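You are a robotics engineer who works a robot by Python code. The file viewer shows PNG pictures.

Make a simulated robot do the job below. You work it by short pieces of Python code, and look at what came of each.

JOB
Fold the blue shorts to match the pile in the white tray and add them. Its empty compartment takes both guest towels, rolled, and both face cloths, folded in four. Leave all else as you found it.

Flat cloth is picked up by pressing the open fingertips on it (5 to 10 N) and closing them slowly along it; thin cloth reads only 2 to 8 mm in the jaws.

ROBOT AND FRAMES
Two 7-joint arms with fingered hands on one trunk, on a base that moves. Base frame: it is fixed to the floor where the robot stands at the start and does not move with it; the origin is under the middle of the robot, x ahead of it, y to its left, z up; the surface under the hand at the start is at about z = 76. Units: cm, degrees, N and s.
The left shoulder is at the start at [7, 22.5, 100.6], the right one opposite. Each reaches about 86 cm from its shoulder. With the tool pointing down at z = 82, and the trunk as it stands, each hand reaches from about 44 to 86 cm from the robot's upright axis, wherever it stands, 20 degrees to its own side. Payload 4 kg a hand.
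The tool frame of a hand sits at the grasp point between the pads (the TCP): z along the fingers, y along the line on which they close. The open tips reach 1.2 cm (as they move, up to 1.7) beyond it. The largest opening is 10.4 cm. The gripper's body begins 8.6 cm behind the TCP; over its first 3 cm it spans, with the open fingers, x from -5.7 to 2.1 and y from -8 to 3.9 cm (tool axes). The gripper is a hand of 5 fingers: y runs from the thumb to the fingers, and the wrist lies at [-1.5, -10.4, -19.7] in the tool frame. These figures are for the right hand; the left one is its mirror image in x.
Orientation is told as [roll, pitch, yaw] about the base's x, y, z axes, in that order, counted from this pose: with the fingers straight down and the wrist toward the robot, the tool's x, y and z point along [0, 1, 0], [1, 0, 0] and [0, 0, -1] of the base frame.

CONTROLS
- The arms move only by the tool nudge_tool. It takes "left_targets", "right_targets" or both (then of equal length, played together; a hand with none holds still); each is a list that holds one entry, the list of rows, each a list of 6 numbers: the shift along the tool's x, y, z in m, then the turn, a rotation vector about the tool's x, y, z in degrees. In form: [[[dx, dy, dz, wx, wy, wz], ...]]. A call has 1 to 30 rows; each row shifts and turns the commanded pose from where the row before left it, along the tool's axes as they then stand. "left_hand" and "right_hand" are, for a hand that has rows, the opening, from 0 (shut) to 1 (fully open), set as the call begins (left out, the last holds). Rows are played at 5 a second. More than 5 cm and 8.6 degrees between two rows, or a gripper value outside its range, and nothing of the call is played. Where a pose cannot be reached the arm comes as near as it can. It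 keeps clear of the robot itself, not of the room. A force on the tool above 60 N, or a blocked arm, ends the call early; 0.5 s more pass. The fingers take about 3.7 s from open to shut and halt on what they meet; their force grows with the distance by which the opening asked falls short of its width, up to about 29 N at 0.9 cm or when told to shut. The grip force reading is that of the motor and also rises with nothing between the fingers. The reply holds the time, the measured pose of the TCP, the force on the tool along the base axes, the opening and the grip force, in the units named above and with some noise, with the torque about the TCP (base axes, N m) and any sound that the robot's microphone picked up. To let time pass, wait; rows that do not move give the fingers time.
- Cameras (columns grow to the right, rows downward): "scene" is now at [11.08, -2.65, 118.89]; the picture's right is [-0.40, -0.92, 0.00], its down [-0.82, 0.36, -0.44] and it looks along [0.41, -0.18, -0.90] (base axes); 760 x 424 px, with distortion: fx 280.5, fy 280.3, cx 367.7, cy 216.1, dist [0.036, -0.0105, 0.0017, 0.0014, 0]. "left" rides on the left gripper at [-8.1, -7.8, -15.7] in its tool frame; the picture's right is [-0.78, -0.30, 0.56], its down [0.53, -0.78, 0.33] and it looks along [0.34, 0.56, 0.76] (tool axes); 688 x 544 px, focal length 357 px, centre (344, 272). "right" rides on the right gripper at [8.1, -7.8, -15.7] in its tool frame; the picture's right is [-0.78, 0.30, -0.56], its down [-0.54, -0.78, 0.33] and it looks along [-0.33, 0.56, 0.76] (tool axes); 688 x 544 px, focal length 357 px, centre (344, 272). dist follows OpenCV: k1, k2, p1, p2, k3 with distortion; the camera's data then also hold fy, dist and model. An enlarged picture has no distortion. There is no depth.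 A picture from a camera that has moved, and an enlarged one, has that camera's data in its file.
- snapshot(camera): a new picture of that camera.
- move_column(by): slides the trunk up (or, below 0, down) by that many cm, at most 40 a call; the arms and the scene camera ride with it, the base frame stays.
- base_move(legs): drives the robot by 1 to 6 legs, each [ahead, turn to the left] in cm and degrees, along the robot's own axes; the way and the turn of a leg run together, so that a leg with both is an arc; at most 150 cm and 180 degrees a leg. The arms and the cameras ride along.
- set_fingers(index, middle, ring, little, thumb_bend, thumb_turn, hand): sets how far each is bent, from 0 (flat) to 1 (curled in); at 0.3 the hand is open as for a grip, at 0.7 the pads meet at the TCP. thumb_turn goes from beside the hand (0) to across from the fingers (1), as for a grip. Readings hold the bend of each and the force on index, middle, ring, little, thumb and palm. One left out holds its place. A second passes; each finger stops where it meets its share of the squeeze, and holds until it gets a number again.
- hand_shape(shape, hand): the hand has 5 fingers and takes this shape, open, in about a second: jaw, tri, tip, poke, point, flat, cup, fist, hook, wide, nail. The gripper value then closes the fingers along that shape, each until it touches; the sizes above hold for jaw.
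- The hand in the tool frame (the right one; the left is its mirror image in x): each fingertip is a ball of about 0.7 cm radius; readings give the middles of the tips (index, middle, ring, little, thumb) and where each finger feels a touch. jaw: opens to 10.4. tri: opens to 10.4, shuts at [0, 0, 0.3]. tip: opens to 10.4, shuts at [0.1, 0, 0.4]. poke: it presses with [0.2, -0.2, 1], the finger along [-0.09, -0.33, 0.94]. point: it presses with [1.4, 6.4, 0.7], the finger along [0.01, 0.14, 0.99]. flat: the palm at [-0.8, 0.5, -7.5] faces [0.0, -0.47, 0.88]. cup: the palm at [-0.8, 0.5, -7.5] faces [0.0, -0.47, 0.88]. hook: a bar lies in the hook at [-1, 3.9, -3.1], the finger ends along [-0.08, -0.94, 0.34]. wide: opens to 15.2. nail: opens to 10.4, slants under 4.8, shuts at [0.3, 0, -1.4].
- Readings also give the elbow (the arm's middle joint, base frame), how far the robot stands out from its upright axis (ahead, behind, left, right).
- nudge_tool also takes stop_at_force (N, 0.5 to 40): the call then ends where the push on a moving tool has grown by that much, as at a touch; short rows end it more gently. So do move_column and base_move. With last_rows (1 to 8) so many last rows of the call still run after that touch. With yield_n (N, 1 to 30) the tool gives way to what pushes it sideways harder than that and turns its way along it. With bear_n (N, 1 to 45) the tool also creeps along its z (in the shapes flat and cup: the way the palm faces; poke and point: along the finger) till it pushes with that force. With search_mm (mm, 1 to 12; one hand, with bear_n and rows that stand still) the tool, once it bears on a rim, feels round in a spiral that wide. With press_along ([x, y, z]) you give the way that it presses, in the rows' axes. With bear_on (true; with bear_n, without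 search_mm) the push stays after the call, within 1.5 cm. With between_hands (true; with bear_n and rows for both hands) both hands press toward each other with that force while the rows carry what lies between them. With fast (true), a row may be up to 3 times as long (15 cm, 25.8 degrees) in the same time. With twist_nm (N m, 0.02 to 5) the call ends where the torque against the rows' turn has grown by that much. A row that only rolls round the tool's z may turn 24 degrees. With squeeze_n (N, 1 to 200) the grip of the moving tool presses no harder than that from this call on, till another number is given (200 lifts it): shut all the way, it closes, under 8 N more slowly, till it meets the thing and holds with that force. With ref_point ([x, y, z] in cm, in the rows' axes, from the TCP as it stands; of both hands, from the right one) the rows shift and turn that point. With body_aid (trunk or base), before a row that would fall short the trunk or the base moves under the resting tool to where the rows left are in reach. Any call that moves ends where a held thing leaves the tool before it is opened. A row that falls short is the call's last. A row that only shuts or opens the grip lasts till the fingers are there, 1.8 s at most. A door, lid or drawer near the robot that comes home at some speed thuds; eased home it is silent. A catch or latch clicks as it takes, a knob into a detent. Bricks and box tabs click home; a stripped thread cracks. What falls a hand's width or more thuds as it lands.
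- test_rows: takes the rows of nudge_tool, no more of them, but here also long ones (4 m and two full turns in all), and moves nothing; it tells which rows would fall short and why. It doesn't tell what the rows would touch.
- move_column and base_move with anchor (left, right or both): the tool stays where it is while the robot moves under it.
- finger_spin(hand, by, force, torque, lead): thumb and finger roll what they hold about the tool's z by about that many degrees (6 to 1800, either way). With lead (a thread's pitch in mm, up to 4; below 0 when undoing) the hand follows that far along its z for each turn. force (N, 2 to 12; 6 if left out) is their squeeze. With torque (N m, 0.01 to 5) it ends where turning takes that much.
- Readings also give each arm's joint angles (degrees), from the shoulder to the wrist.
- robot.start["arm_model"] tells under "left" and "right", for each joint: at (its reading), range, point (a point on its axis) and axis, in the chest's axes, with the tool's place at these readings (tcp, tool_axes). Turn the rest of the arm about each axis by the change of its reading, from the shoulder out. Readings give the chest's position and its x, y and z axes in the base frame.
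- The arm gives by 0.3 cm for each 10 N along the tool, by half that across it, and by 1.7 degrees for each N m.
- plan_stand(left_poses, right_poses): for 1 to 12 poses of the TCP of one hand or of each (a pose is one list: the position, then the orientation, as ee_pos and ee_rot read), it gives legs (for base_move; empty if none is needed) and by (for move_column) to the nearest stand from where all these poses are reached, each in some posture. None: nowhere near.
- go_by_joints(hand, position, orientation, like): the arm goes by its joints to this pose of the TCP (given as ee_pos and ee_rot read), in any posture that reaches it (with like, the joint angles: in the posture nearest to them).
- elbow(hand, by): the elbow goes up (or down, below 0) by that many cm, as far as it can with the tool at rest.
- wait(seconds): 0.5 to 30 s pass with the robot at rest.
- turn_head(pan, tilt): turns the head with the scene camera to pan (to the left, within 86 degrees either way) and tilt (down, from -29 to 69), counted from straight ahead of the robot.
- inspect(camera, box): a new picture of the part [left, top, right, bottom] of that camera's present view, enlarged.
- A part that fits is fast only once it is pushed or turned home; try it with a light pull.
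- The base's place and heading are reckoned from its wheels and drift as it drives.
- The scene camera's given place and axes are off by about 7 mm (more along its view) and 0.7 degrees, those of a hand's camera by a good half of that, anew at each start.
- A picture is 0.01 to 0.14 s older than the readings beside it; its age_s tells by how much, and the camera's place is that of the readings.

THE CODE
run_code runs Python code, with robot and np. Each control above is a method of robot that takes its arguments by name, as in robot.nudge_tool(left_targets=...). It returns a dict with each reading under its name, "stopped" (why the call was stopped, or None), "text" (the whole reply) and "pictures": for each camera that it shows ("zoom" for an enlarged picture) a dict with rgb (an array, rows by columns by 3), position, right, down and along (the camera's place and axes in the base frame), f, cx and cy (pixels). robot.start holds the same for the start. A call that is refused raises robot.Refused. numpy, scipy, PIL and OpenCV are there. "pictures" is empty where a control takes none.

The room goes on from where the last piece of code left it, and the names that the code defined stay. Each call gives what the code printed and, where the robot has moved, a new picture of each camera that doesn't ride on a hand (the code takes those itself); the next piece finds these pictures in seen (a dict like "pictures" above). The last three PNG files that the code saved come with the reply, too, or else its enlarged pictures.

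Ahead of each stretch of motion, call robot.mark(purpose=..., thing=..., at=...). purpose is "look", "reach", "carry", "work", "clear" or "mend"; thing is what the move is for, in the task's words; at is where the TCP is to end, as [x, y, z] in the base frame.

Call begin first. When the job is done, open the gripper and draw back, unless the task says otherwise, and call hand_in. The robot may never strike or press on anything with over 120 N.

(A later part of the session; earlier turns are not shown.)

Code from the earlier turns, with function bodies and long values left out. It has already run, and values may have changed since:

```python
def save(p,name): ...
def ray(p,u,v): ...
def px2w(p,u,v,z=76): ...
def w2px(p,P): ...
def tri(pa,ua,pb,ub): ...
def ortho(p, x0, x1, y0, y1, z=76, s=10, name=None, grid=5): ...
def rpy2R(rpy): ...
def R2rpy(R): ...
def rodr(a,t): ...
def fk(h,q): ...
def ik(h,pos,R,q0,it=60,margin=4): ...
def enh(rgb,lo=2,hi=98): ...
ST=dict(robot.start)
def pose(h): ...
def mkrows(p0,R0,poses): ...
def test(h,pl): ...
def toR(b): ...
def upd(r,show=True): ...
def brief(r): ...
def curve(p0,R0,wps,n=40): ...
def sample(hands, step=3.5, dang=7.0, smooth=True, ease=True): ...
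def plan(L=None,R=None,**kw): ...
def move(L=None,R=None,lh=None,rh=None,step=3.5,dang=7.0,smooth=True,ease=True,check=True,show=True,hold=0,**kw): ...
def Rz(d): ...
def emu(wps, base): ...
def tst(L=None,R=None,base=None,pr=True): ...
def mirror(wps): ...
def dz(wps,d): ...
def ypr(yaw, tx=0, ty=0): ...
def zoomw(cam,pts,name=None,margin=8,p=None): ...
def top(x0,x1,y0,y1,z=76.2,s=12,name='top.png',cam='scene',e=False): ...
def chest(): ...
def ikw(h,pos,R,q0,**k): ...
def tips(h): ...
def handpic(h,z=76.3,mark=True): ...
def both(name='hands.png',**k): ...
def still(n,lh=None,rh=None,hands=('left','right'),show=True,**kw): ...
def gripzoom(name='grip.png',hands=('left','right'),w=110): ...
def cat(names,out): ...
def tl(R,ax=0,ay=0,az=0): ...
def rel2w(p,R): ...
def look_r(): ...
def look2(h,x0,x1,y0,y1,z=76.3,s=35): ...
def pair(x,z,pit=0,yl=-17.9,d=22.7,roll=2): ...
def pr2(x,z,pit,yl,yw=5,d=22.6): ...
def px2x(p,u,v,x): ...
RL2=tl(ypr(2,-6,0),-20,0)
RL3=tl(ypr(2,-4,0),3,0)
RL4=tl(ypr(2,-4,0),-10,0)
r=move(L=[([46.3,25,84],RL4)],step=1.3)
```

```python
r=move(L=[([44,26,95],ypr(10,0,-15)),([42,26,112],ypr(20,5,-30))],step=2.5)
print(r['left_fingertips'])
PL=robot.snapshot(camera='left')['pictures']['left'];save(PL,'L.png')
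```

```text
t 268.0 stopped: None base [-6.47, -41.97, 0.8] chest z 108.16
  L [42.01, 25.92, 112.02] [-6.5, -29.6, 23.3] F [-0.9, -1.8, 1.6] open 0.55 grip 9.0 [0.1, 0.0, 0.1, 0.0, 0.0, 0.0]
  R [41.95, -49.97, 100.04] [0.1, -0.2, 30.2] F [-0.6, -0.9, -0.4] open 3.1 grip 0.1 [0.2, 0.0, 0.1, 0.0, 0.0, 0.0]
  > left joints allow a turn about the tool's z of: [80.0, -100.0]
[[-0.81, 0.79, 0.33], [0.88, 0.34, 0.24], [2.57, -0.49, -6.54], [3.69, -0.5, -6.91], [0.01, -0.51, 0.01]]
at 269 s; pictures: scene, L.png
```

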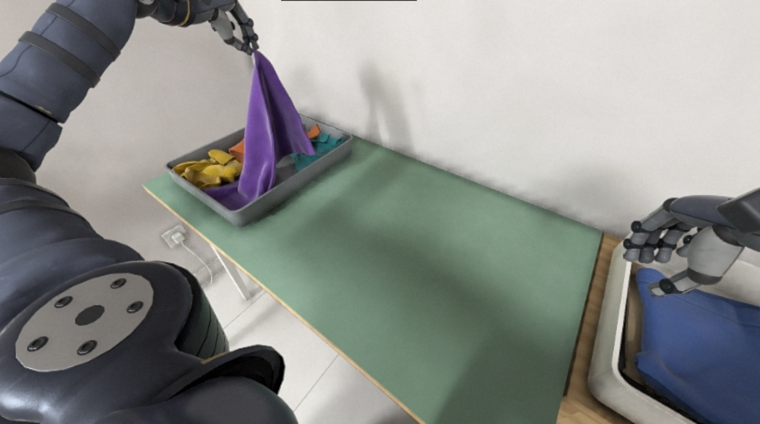

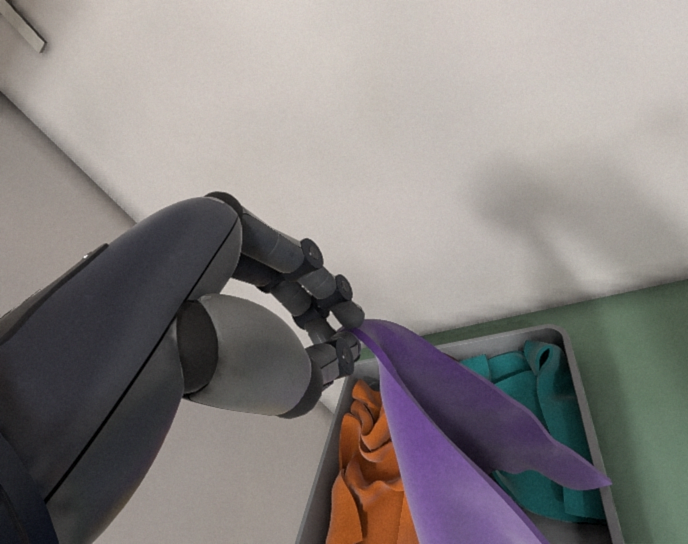

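```python
import inspect as _i
s=robot.snapshot(camera='scene')['pictures']['scene']
l=robot.snapshot(camera='left')['pictures']['left']
from PIL import Image
Image.fromarray(s['rgb']).resize((1520,848)).save('s.png')
Image.fromarray(l['rgb']).save('l.png')
print(pose('left'),pose('right'))
```

```text
(array([ 42.01,  25.92, 112.02]), array([[-0.34164721,  0.79858447,  0.49551996],
       [ 0.93465972,  0.34392481,  0.09014949],
       [-0.09842962,  0.49394187, -0.86390569]])) (array([ 41.95, -49.97, 100.04]), array([[-0.50302445,  0.86426954,  0.00213894],
       [ 0.86427042,  0.50301688,  0.00326431],
       [ 0.00174532,  0.00349065, -0.99999238]]))
at 272 s; pictures: s.png, l.png
```

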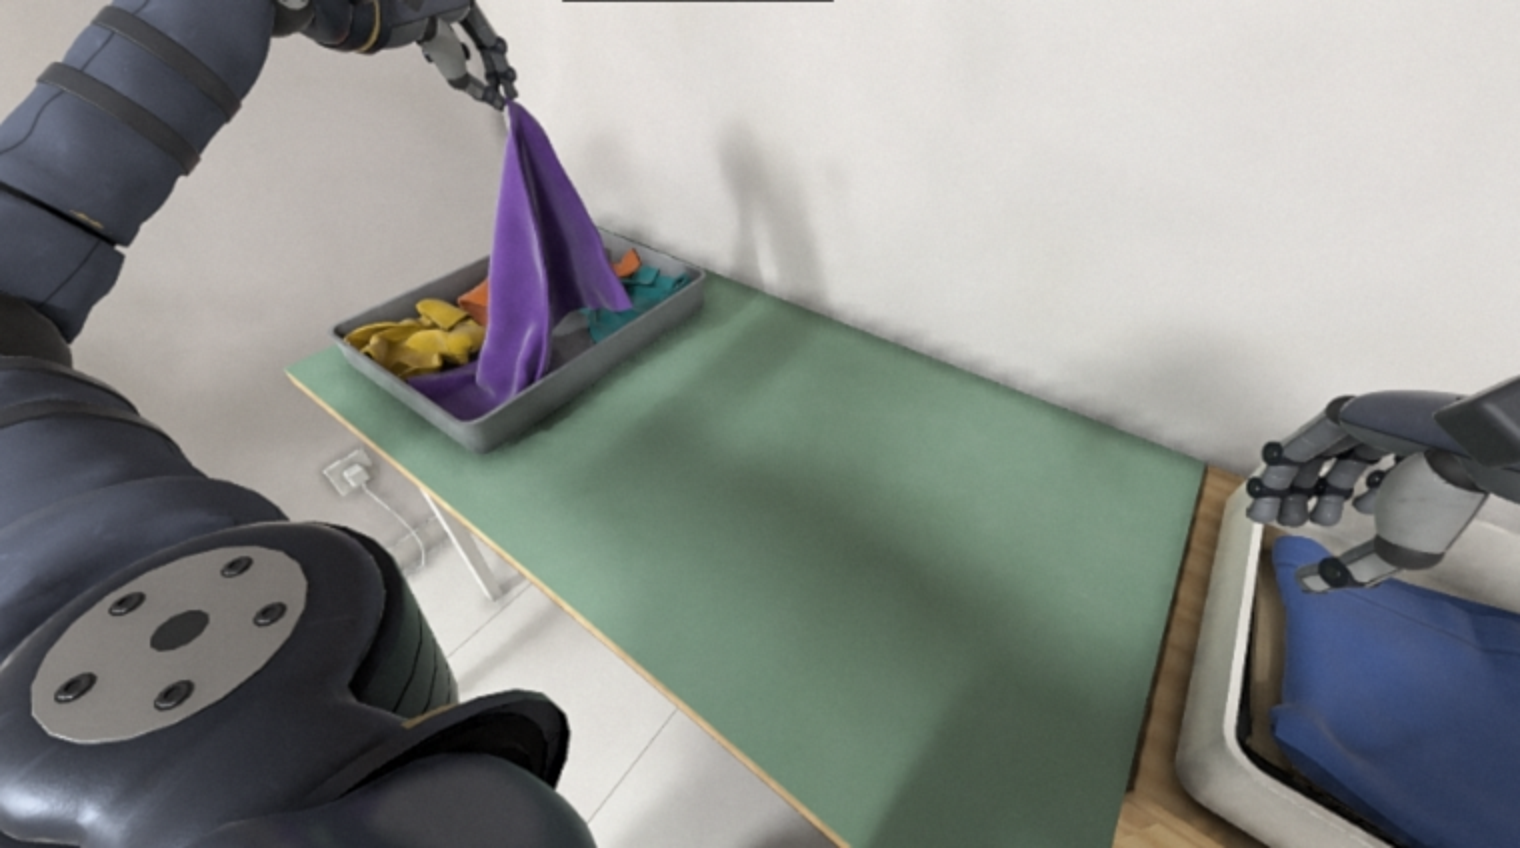

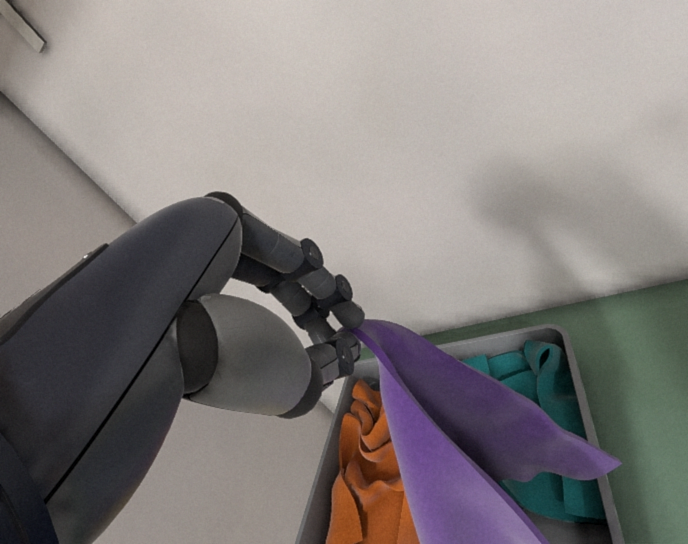

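```python
am=robot.start['arm_model']
print({k:v for k,v in am.items() if k not in('left','right')})
print(am['right'])
print({k:v for k,v in ST.items() if k not in('text','pictures')})
for tgt in [([56,-14,126],[0,-45,0]),([56,-14,126],[0,-55,-5]),([52,-14,124],[0,-45,-5])]:
    tst(L=[([44,18,125],[-4,-42,20]),tgt])
```

```text
{}
{'at': [67.83, 66.84, -31.77, 109.86, -108.27, 97.63, -149.33], 'range': [[-66.0, 170.0], [-23.0, 147.0], [-147.0, 147.0], [2.0, 144.0], [-164.0, 164.0], [-115.0, 115.0], [-172.0, 172.0]], 'point': [[6.98, -15.49, 0.01], [6.98, -22.49, 0.01], [10.59, -31.59, -1.46], [20.54, -52.41, -3.67], [27.7, -48.97, 2.6], [40.33, -38.28, 15.65], [43.65, -38.28, 11.26]], 'axis': [[0.0, -1.0, 0.0001], [-0.3772, -0.0001, -0.9261], [0.3643, -0.9194, -0.1483], [-0.5253, -0.3343, 0.7825], [0.5995, 0.5072, 0.6192], [-0.4088, 0.8591, -0.3079], [0.6024, 0.0005, -0.7982]], 'slides': [False, False, False, False, False, False, False], 'tcp': [50.79, -36.78, -4.06], 'tool_axes': [[-0.0019, 1.0, -0.0008], [1.0, 0.0019, 0.0007], [0.0007, -0.0008, -1.0]]}
{'stopped': None, 't': 268.0, 'left_ee_pos': [42.01, 25.92, 112.02], 'left_ee_rot': [-6.5, -29.6, 23.3], 'left_ft_force': [-0.9, -1.8, 1.6], 'left_ft_torque': [0.28, -0.08, 0.17], 'left_opening': 0.55, 'left_finger_force': 9.0, 'left_shape': 'tri', 'left_bend': [0.7, 0.72, 1.0, 1.0, 0.68, 1.0], 'left_finger forces': [0.1, 0.0, 0.1, 0.0, 0.0, 0.0], 'left_fingertips': [[-0.81, 0.79, 0.33], [0.88, 0.34, 0.24], [2.57, -0.49, -6.54], [3.69, -0.5, -6.91], [0.01, -0.51, 0.01]], 'left_joint angles': [83.8, 98.2, -56.5, 85.7, 83.8, -50.6, 11.0], 'left_elbow': [-3.0, 13.6, 109.6], 'right_ee_pos': [41.95, -49.97, 100.04], 'right_ee_rot': [0.1, -0.2, 30.2], 'right_ft_force': [-0.6, -0.9, -0.4], 'right_ft_torque': [0.09, -0.08, -0.05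], 'right_opening': 3.1, 'right_finger_force': 0.1, 'right_shape': 'jaw', 'right_bend': [0.58, 0.58, 0.58, 0.58, 0.58, 1.0], 'right_finger forces': [0.2, 0.0, 0.1, 0.0, 0.0, 0.0], 'right_fingertips': [[0.53, 2.28, 0.38], [-1.14, 2.36, 0.39], [-2.69, 2.28, -0.01], [-4.37, 2.53, -1.2], [-0.06, -2.38, 0.3]], 'right_joint angles': [94.1, 44.1, -72.0, 120.5, 75.9, -81.2, 47.7], 'right_elbow': [26.4, -85.4, 110.6], 'trunk travel left (down, up)': [-57.7, 36.3], 'robot x, y, heading': [-6.47, -41.97, 0.8], 'stands out': [55.0, 27.0, 73.0, 51.0], 'chest position': [-6.16, -41.82, 108.16], 'chest axes': [[0.9999, 0.0163, -0.0002], [-0.0163, 0.9999, -0.0002], [0.0002, 0.0003, 1.0]], 'head pan, tilt': [37.9, 45.0], 'arm_model': {'left': {'at': [100.12, 22.55, -72.62, 91.53, 65.22, -96.43, 63.76], 'range': [[-66.0, 170.0], [-23.0, 147.0], [-147.0, 147.0], [2.0, 144.0], [-164.0, 164.0], [-115.0, 115.0], [-172.0, 172.0]], 'point': [[6.98, 15.51, 0.01], [6.98, 22.51, 0.01], [15.98, 26.31, 1.61], [37.6, 33.41, 6.08], [42.24, 25.28, 9.94], [48.22, 6.5, 17.4], [51.54, 6.5, 13.02]], 'axis': [[0.0, -1.0, 0.0001], [-0.1759, 0.0001, 0.9844], [-0.9091, -0.3835, -0.1624], [0.2807, -0.276, -0.9193], [-0.2834, 0.8912, -0.3541], [-0.7149, -0.4424, -0.5414], [-0.6034, -0.0008, 0.7974]], 'slides': [False, False, False, False, False, False, False], 'tcp': [58.7, 5.01, -2.3], 'tool_axes': [[-0.0007, 1.0, 0.0004], [1.0, 0.0007, 0.002], [0.002, 0.0004, -1.0]]}, 'right': {'at': [67.83, 66.84, -31.77, 109.86, -108.27, 97.63, -149.33], 'range': [[-66.0, 170.0], [-23.0, 147.0], [-147.0, 147.0], [2.0, 144.0], [-164.0, 164.0], [-115.0, 115.0], [-172.0, 172.0]], 'point': [[6.98, -15.49, 0.01], [6.98, -22.49, 0.01], [10.59, -31.59, -1.46], [20.54, -52.41, -3.67], [27.7, -48.97, 2.6], [40.33, -38.28, 15.65], [43.65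, -38.28, 11.26]], 'axis': [[0.0, -1.0, 0.0001], [-0.3772, -0.0001, -0.9261], [0.3643, -0.9194, -0.1483], [-0.5253, -0.3343, 0.7825], [0.5995, 0.5072, 0.6192], [-0.4088, 0.8591, -0.3079], [0.6024, 0.0005, -0.7982]], 'slides': [False, False, False, False, False, False, False], 'tcp': [50.79, -36.78, -4.06], 'tool_axes': [[-0.0019, 1.0, -0.0008], [1.0, 0.0019, 0.0007], [0.0007, -0.0008, -1.0]]}}, "left joints allow a turn about the tool's z of": [80.0, -100.0], "right joints allow a turn about the tool's z of": [160.0, -200.0], 'left_mean force': [-0.87, -1.24, 3.9], 'right_mean force': [0.03, -0.86, -0.54], 'stopped in row 3 (right hand)': 'the held thing left the tool; the commanded pose is now the measured one', 'stopped in row 4 (right hand)': 'the held thing left the tool; the commanded pose is now the measured one', 'stopped in row 6 (left hand)': 'the held thing left the tool; the commanded pose is now the measured one'}
every row is in reach
every row is in reach
every row is in reach
at 273 s; pictures: scene
```

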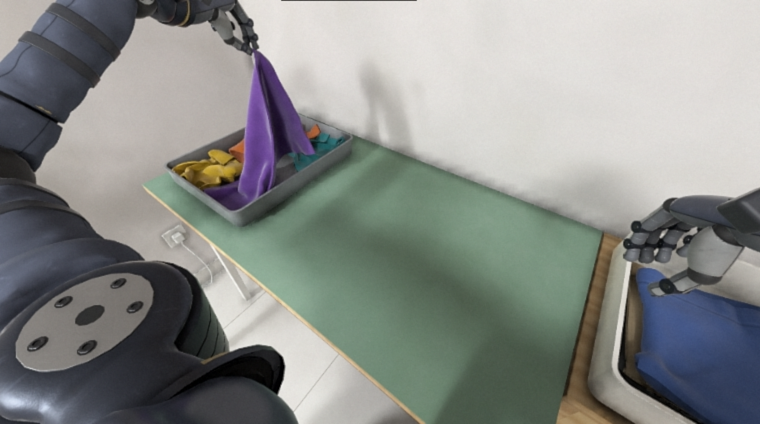

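```python
for k in list(ST):
    if k.startswith('stopped in row'): ST.pop(k)
robot.mark(purpose='carry',thing='purple guest towel',at=[54,-15,126])
r=move(L=[([43,19,125],[-4,-36,20]),([54,-15,126],[0,-42,-3])],step=2.6)
upd(robot.turn_head(pan=14,tilt=36),False)
s=robot.snapshot(camera='scene')['pictures']['scene']
Image.fromarray(s['rgb']).resize((1520,848)).save('s.png')
PL,PR=both(mark=False)
print(ST['left_fingertips'])
```

```text
t 278.2 stopped: None base [-6.47, -41.97, 0.8] chest z 108.16
  L [54.01, -14.92, 126.02] [0.3, -42.1, -3.0] F [1.2, 0.0, 0.9] open 0.58 grip 9.6 [0.1, 0.1, 0.1, 0.0, 0.1, 0.0]
  R [41.95, -49.97, 100.04] [0.1, -0.2, 30.2] F [-0.6, -0.2, -0.1] open 3.1 grip 0.1 [0.0, 0.0, 0.0, 0.0, 0.1, 0.2]
  > left joints allow a turn about the tool's z of: [180.0, -150.0]
[[-0.75, 0.86, 0.3], [0.88, 0.34, 0.24], [2.57, -0.49, -6.54], [3.69, -0.5, -6.91], [0.1, -0.52, 0.08]]
at 282 s; pictures: scene, s.png, hands.png
```

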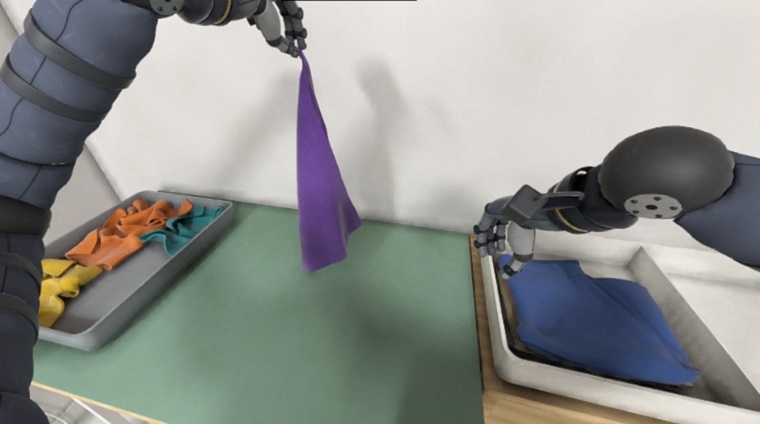

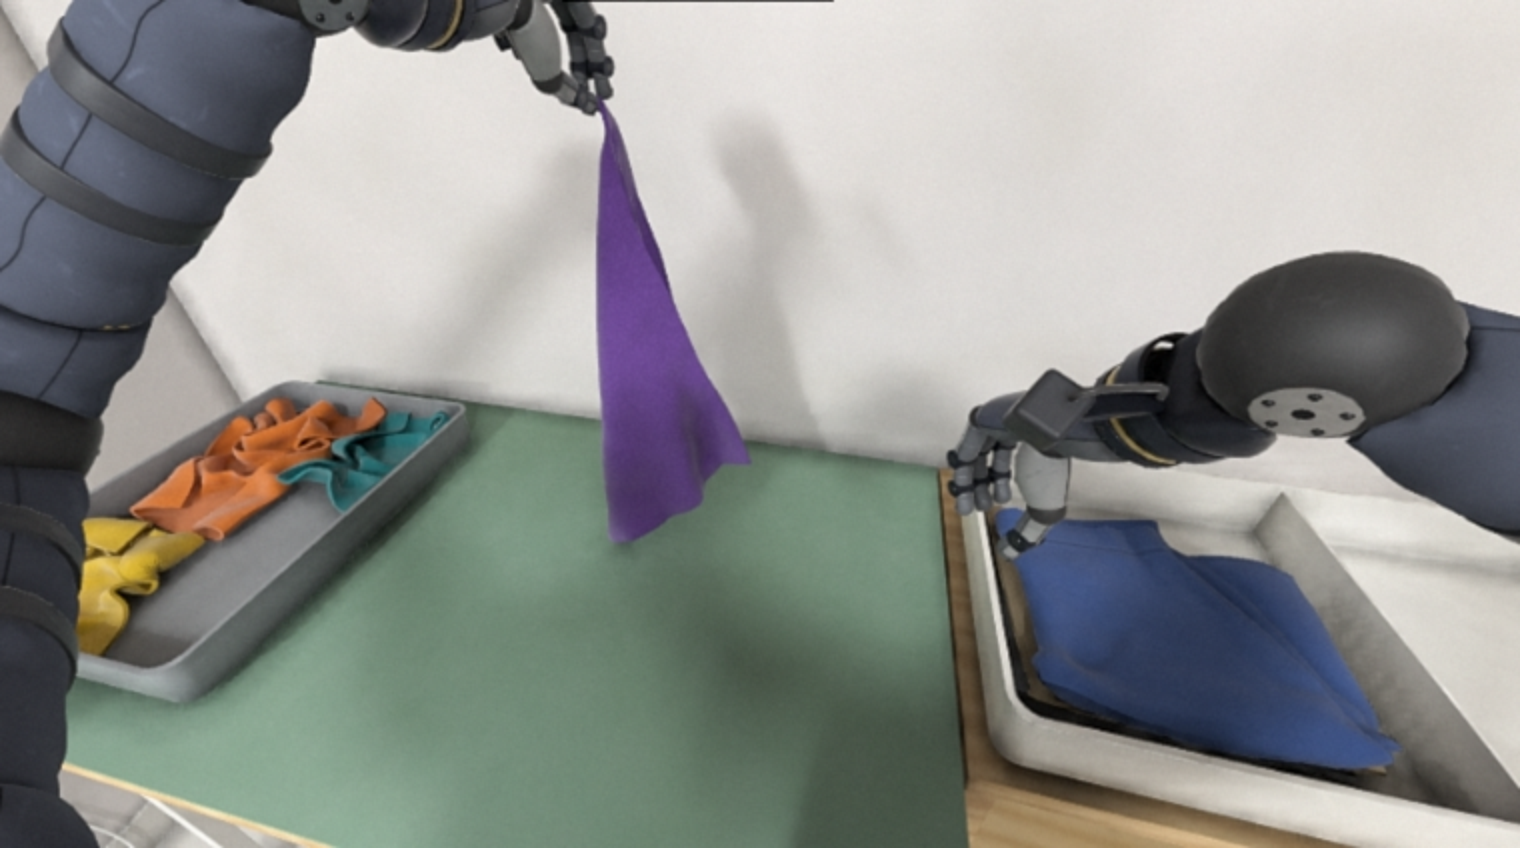

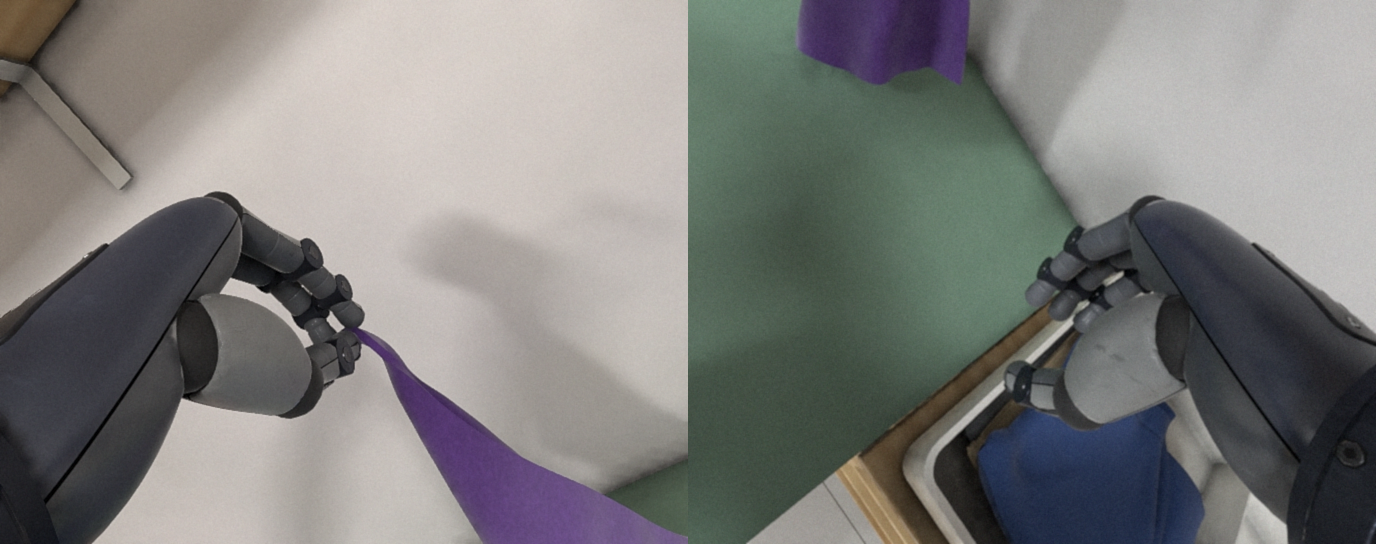

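```python
S=robot.snapshot(camera='scene')['pictures']['scene']
PR=robot.snapshot(camera='right')['pictures']['right']
Z1=robot.inspect(camera='scene',box=[240,30,420,290])['pictures']['zoom']
Z2=robot.inspect(camera='right',box=[80,0,320,120])['pictures']['zoom']
save(dict(Z1,rgb=enh(Z1['rgb'])),'z1.png');save(dict(Z2,rgb=enh(Z2['rgb'])),'z2.png')
print(Z1['rgb'].shape,Z2['rgb'].shape,S['position'],PR['position'])
Image.fromarray(np.hstack([S['rgb'][:300,200:450],PR['rgb'][:300,50:400]])).resize((1200,600)).save('c.png')
```

```text
(422, 760, 3) (544, 688, 3) [  7.94 -39.34 130.41] [ 31.08 -46.93 115.67]
at 286 s; pictures: z1.png, z2.png, c.png
```

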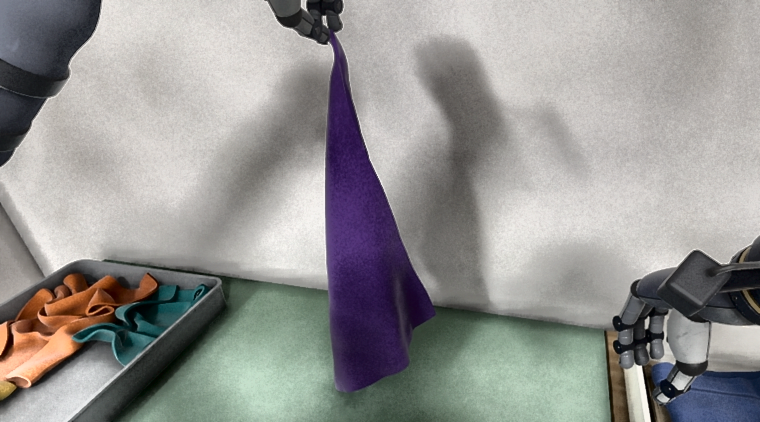

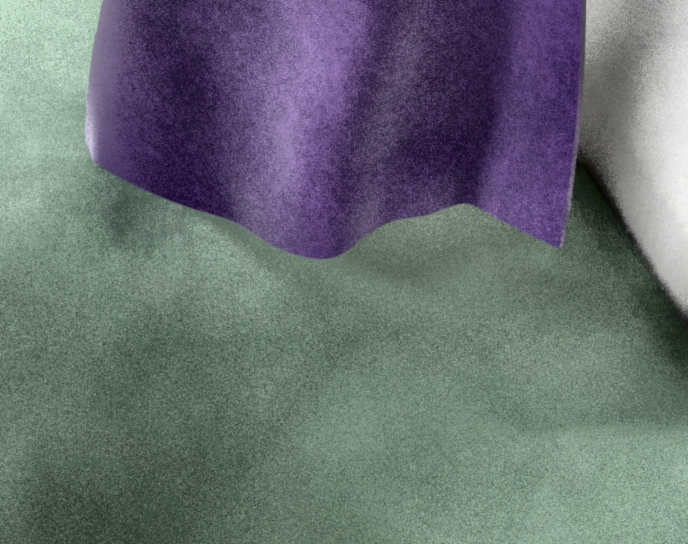

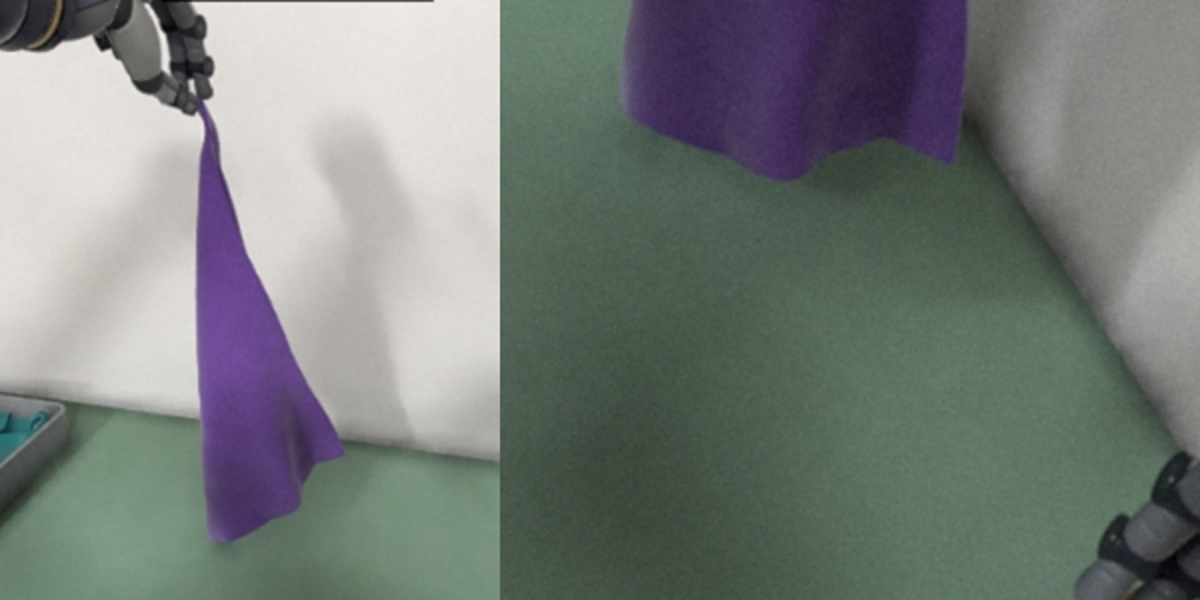

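```python
S=robot.snapshot(camera='scene')['pictures']['scene'];PR=robot.snapshot(camera='right')['pictures']['right'];PL=robot.snapshot(camera='left')['pictures']['left']
A=pose('left')[0]
for a,b in [((435,314),(562,247)),((407,368),(322,258)),((340,391),(95,160))]:
    p,e=tri(Z1,a,Z2,b);print(p.round(1),round(e,2),'dist from grip',np.linalg.norm(p-A).round(1))
save(dict(PL,rgb=enh(PL['rgb'])),'l.png')
Z3=robot.inspect(camera='scene',box=[270,40,360,160])['pictures']['zoom'];im=(255*(Z3['rgb']/255.)**0.6).astype(np.uint8);Image.fromarray(im).save('z3.png')
print(PL['position'])
```

```text
[ 62.8 -23.8  86.2] 0.49 dist from grip 41.7
[ 53.  -22.3  84. ] 0.56 dist from grip 42.6
[ 50.6 -12.2  78.3] 0.36 dist from grip 47.9
[ 37.31 -22.32 132.34]
at 288 s; pictures: l.png, z3.png
```

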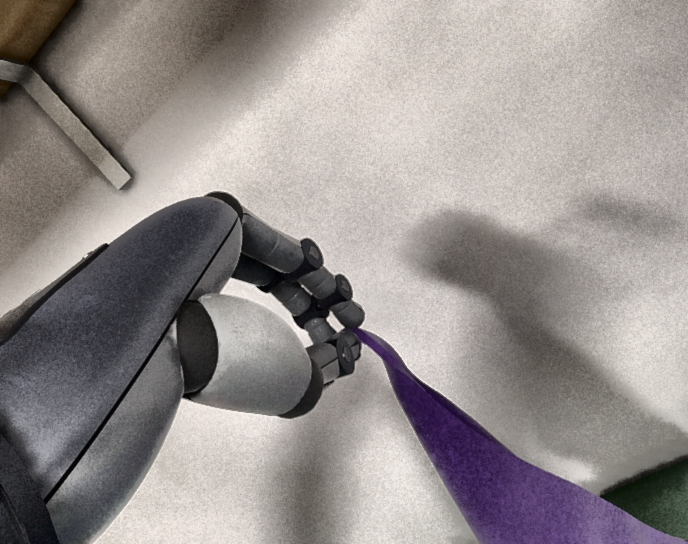

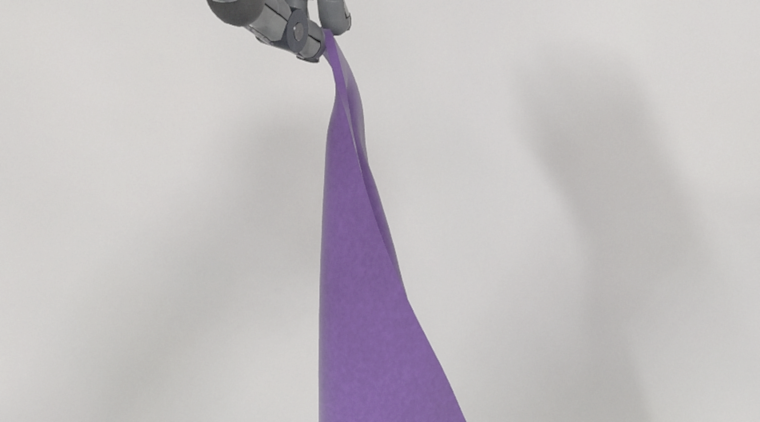

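```python
tgt=([48,-20,127],[0,-36,-72])
tst(L=[tgt])
robot.mark(purpose='carry',thing='purple guest towel',at=tgt[0])
r=move(L=[tgt],step=2.0,dang=6.0,hold=5)
print(ST['left_fingertips'],ST['left_joint angles'])
S=robot.snapshot(camera='scene')['pictures']['scene']
Z1=robot.inspect(camera='scene',box=[240,10,440,310])['pictures']['zoom']
Image.fromarray((255*(Z1['rgb']/255.)**0.7).astype(np.uint8)).resize((1520,844)).save('z1.png')
PL,PR=both(mark=False)
```

```text
every row is in reach
t 291.9 stopped: None base [-6.47, -41.97, 0.8] chest z 108.12
  L [47.99, -19.96, 127.0] [0.1, -36.0, -72.1] F [-2.0, -1.3, 3.0] open 0.58 grip 9.1 [0.1, 0.1, 0.1, 0.0, 0.0, 0.1]
  R [41.95, -49.99, 100.04] [0.1, -0.2, 30.2] F [0.1, -0.5, -0.1] open 3.1 grip 0.0 [0.1, 0.1, 0.1, 0.1, 0.0, 0.0]
  > left joints allow a turn about the tool's z of: [40.0, -170.0]
[[-0.81, 0.83, 0.33], [0.88, 0.34, 0.24], [2.57, -0.49, -6.54], [3.69, -0.5, -6.91], [0.1, -0.52, 0.08]] [95.0, 42.6, -35.0, 69.7, 119.0, -86.5, -28.8]
at 294 s; pictures: scene, z1.png, hands.png
```

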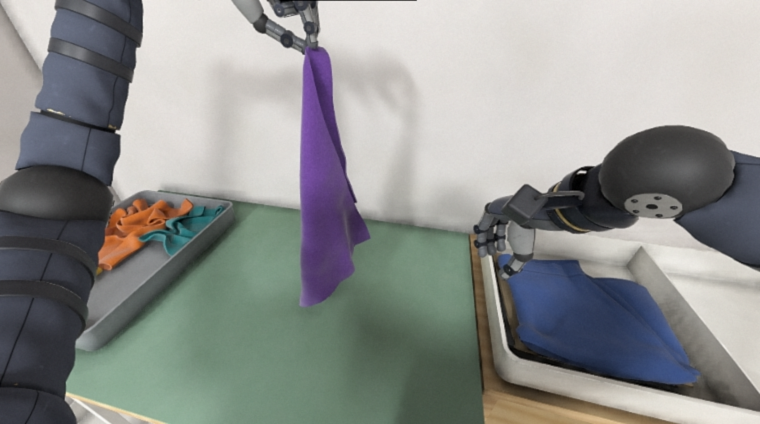

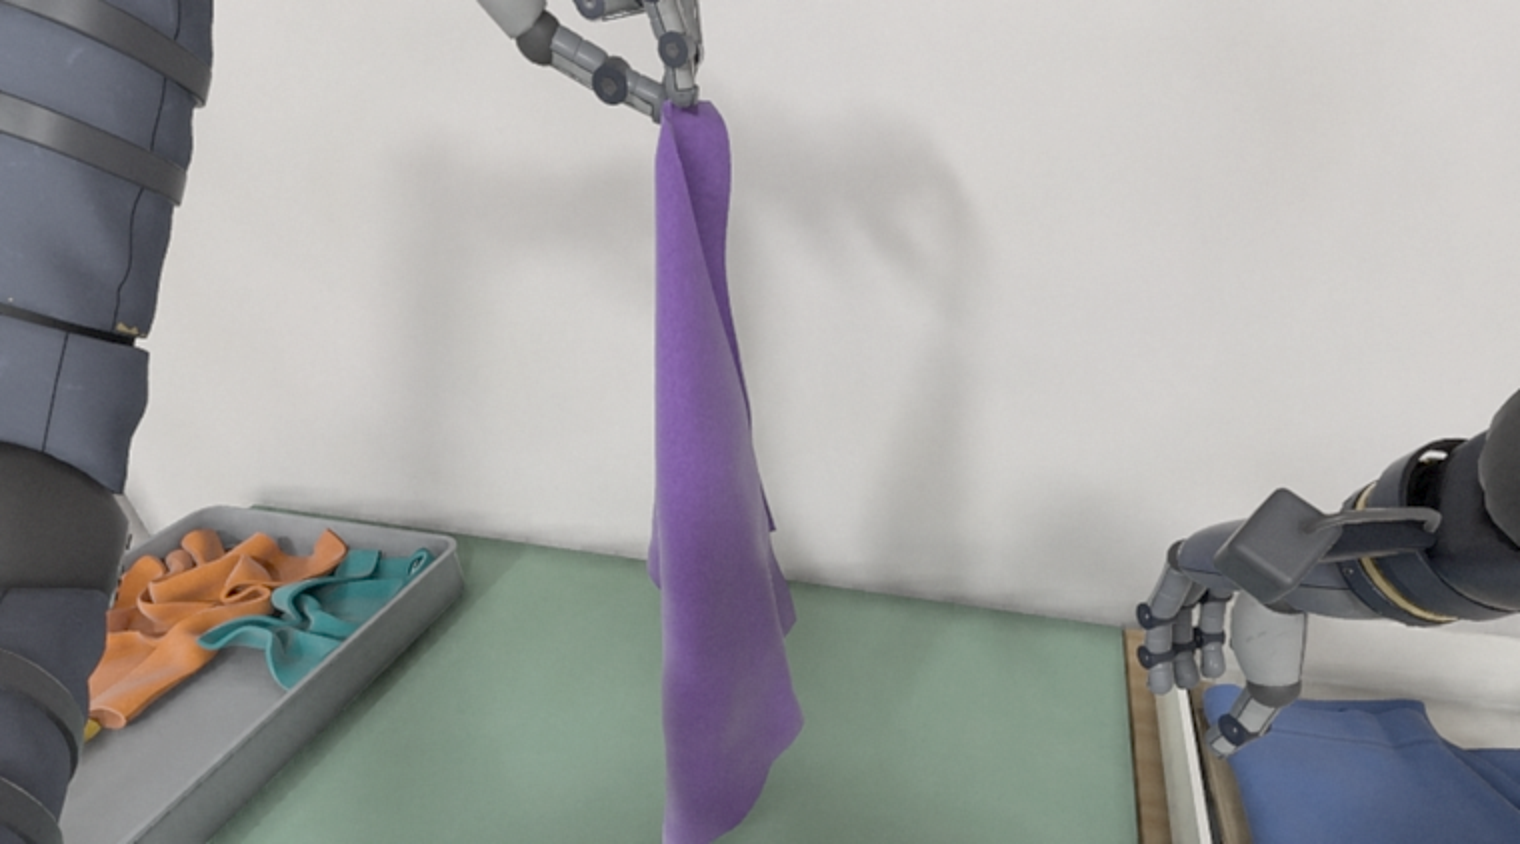

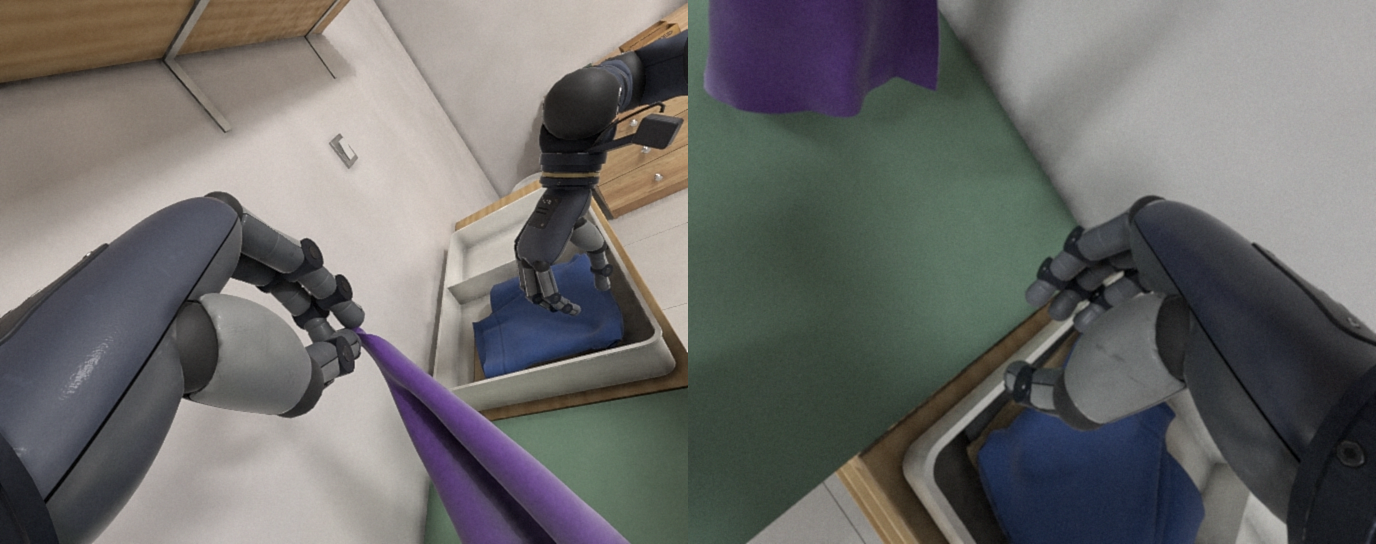

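```python
import time
ims=[]
for i in range(5):
    Z=robot.inspect(camera='scene',box=[240,20,440,320])['pictures']['zoom']
    ims.append((255*(Z['rgb'][:,280:480]/255.)**0.65).astype(np.uint8));time.sleep(0.6)
Image.fromarray(np.hstack(ims)).resize((1600,675)).save('z1.png')
PL,PR=both(mark=False)
```

```text
at 295 s; pictures: z1.png, hands.png
```

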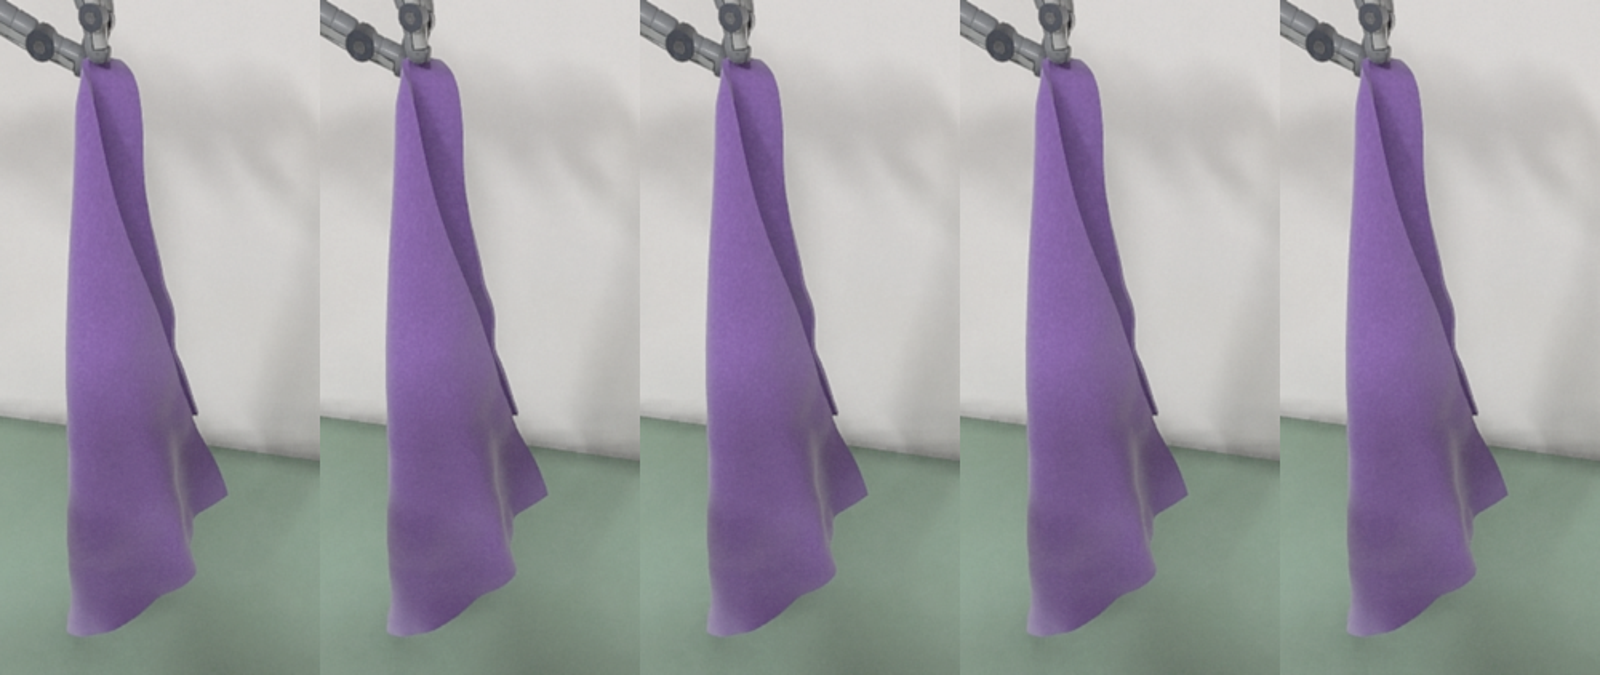

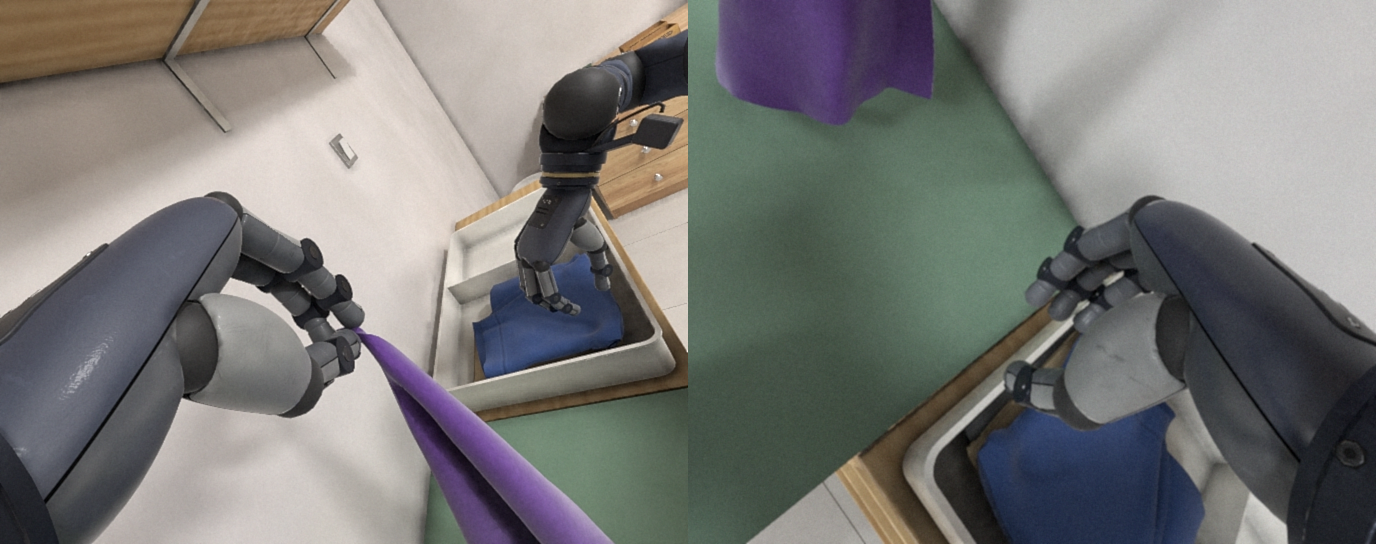

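```python
Zs=Z
A=pose('left')[0]
uvB=(280+195/1.6,413/1.6)
for x in range(46,66,2):
    p=px2x(Zs,*uvB,x);print(p.round(1),np.linalg.norm(p-A).round(1))
D,e=tri(Zs,(280+227/1.6,494/1.6),PR,(932-688,98));print(D,e,np.linalg.norm(D-A))
print(Zs['position'])
Z3=robot.inspect(camera='scene',box=[315,130,385,250])['pictures']['zoom'];im=(255*(Z3['rgb']/255.)**0.6).astype(np.uint8);Image.fromarray(im).resize((1520,844)).save('z3.png')
```

```text
[ 46.  -27.1 103.9] 24.3
[ 48.  -26.5 102.5] 25.4
[ 50.  -25.9 101.1] 26.7
[ 52.  -25.2  99.7] 28.1
[ 54.  -24.6  98.3] 29.7
[ 56.  -23.9  96.9] 31.4
[ 58.  -23.3  95.5] 33.2
[ 60.  -22.6  94.1] 35.1
[ 62.  -22.   92.7] 37.1
[ 64.  -21.4  91.3] 39.1
[ 54.26249688 -27.53021956  89.19547071] 0.2803362280486496 39.06193640727161
[  7.94 -39.34 130.37]
at 295 s; pictures: z3.png
```

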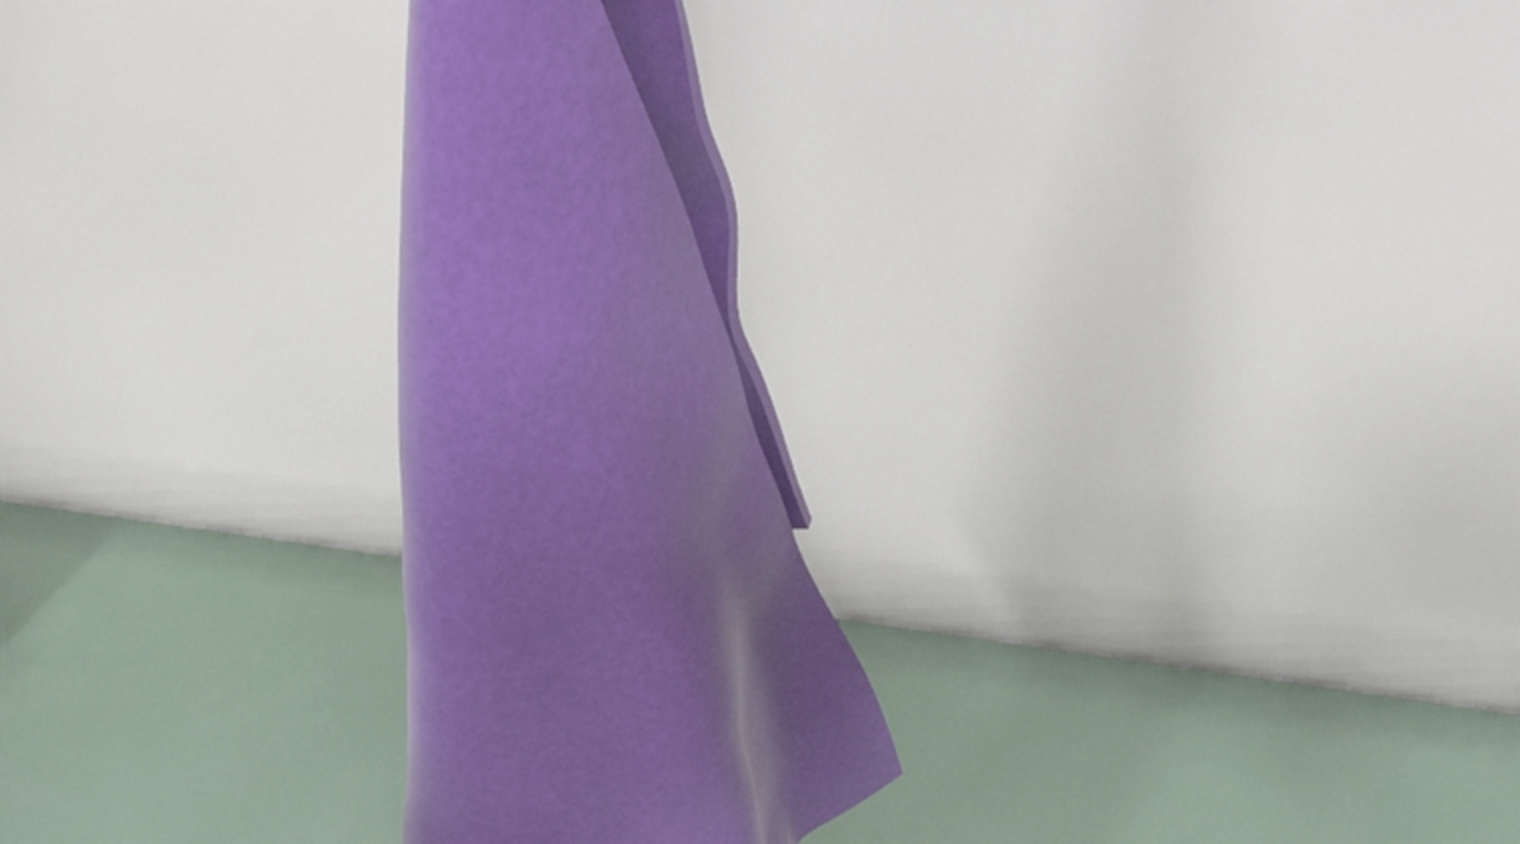

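```python
tgt=([52,-36,102],[0,-68,80])
tst(R=[tgt])
robot.mark(purpose='reach',thing='second corner of the purple guest towel',at=[53,-23,101])
r=move(R=[tgt],rh=0.55,step=2.5,dang=7.5)
print(ST['right_joint angles'])
PR=robot.snapshot(camera='right')['pictures']['right']
Image.fromarray((255*(PR['rgb']/255.)**0.65).astype(np.uint8)).resize((1376,1088)).save('r.png')
Zs=robot.inspect(camera='scene',box=[290,130,450,280])['pictures']['zoom'];Image.fromarray((255*(Zs['rgb']/255.)**0.65).astype(np.uint8)).save('z3.png')
```

```text
every row is in reach
t 298.1 stopped: None base [-6.47, -41.97, 0.8] chest z 108.12
  L [47.99, -19.96, 127.01] [0.1, -36.0, -72.1] F [-2.6, -1.3, 3.2] open 0.58 grip 9.0 [0.0, 0.0, 0.0, 0.0, 0.0, 0.0]
  R [51.97, -36.0, 102.03] [0.6, -68.1, 79.4] F [-0.1, -0.3, 1.2] open 5.7 grip 0.0 [0.1, 0.0, 0.0, 0.0, 0.0, 0.1]
  > right joints allow a turn about the tool's z of: [70.0, -130.0]
[47.4, 20.0, -35.8, 86.2, 128.1, -42.0, -69.4]
at 299 s; pictures: scene, r.png, z3.png
```

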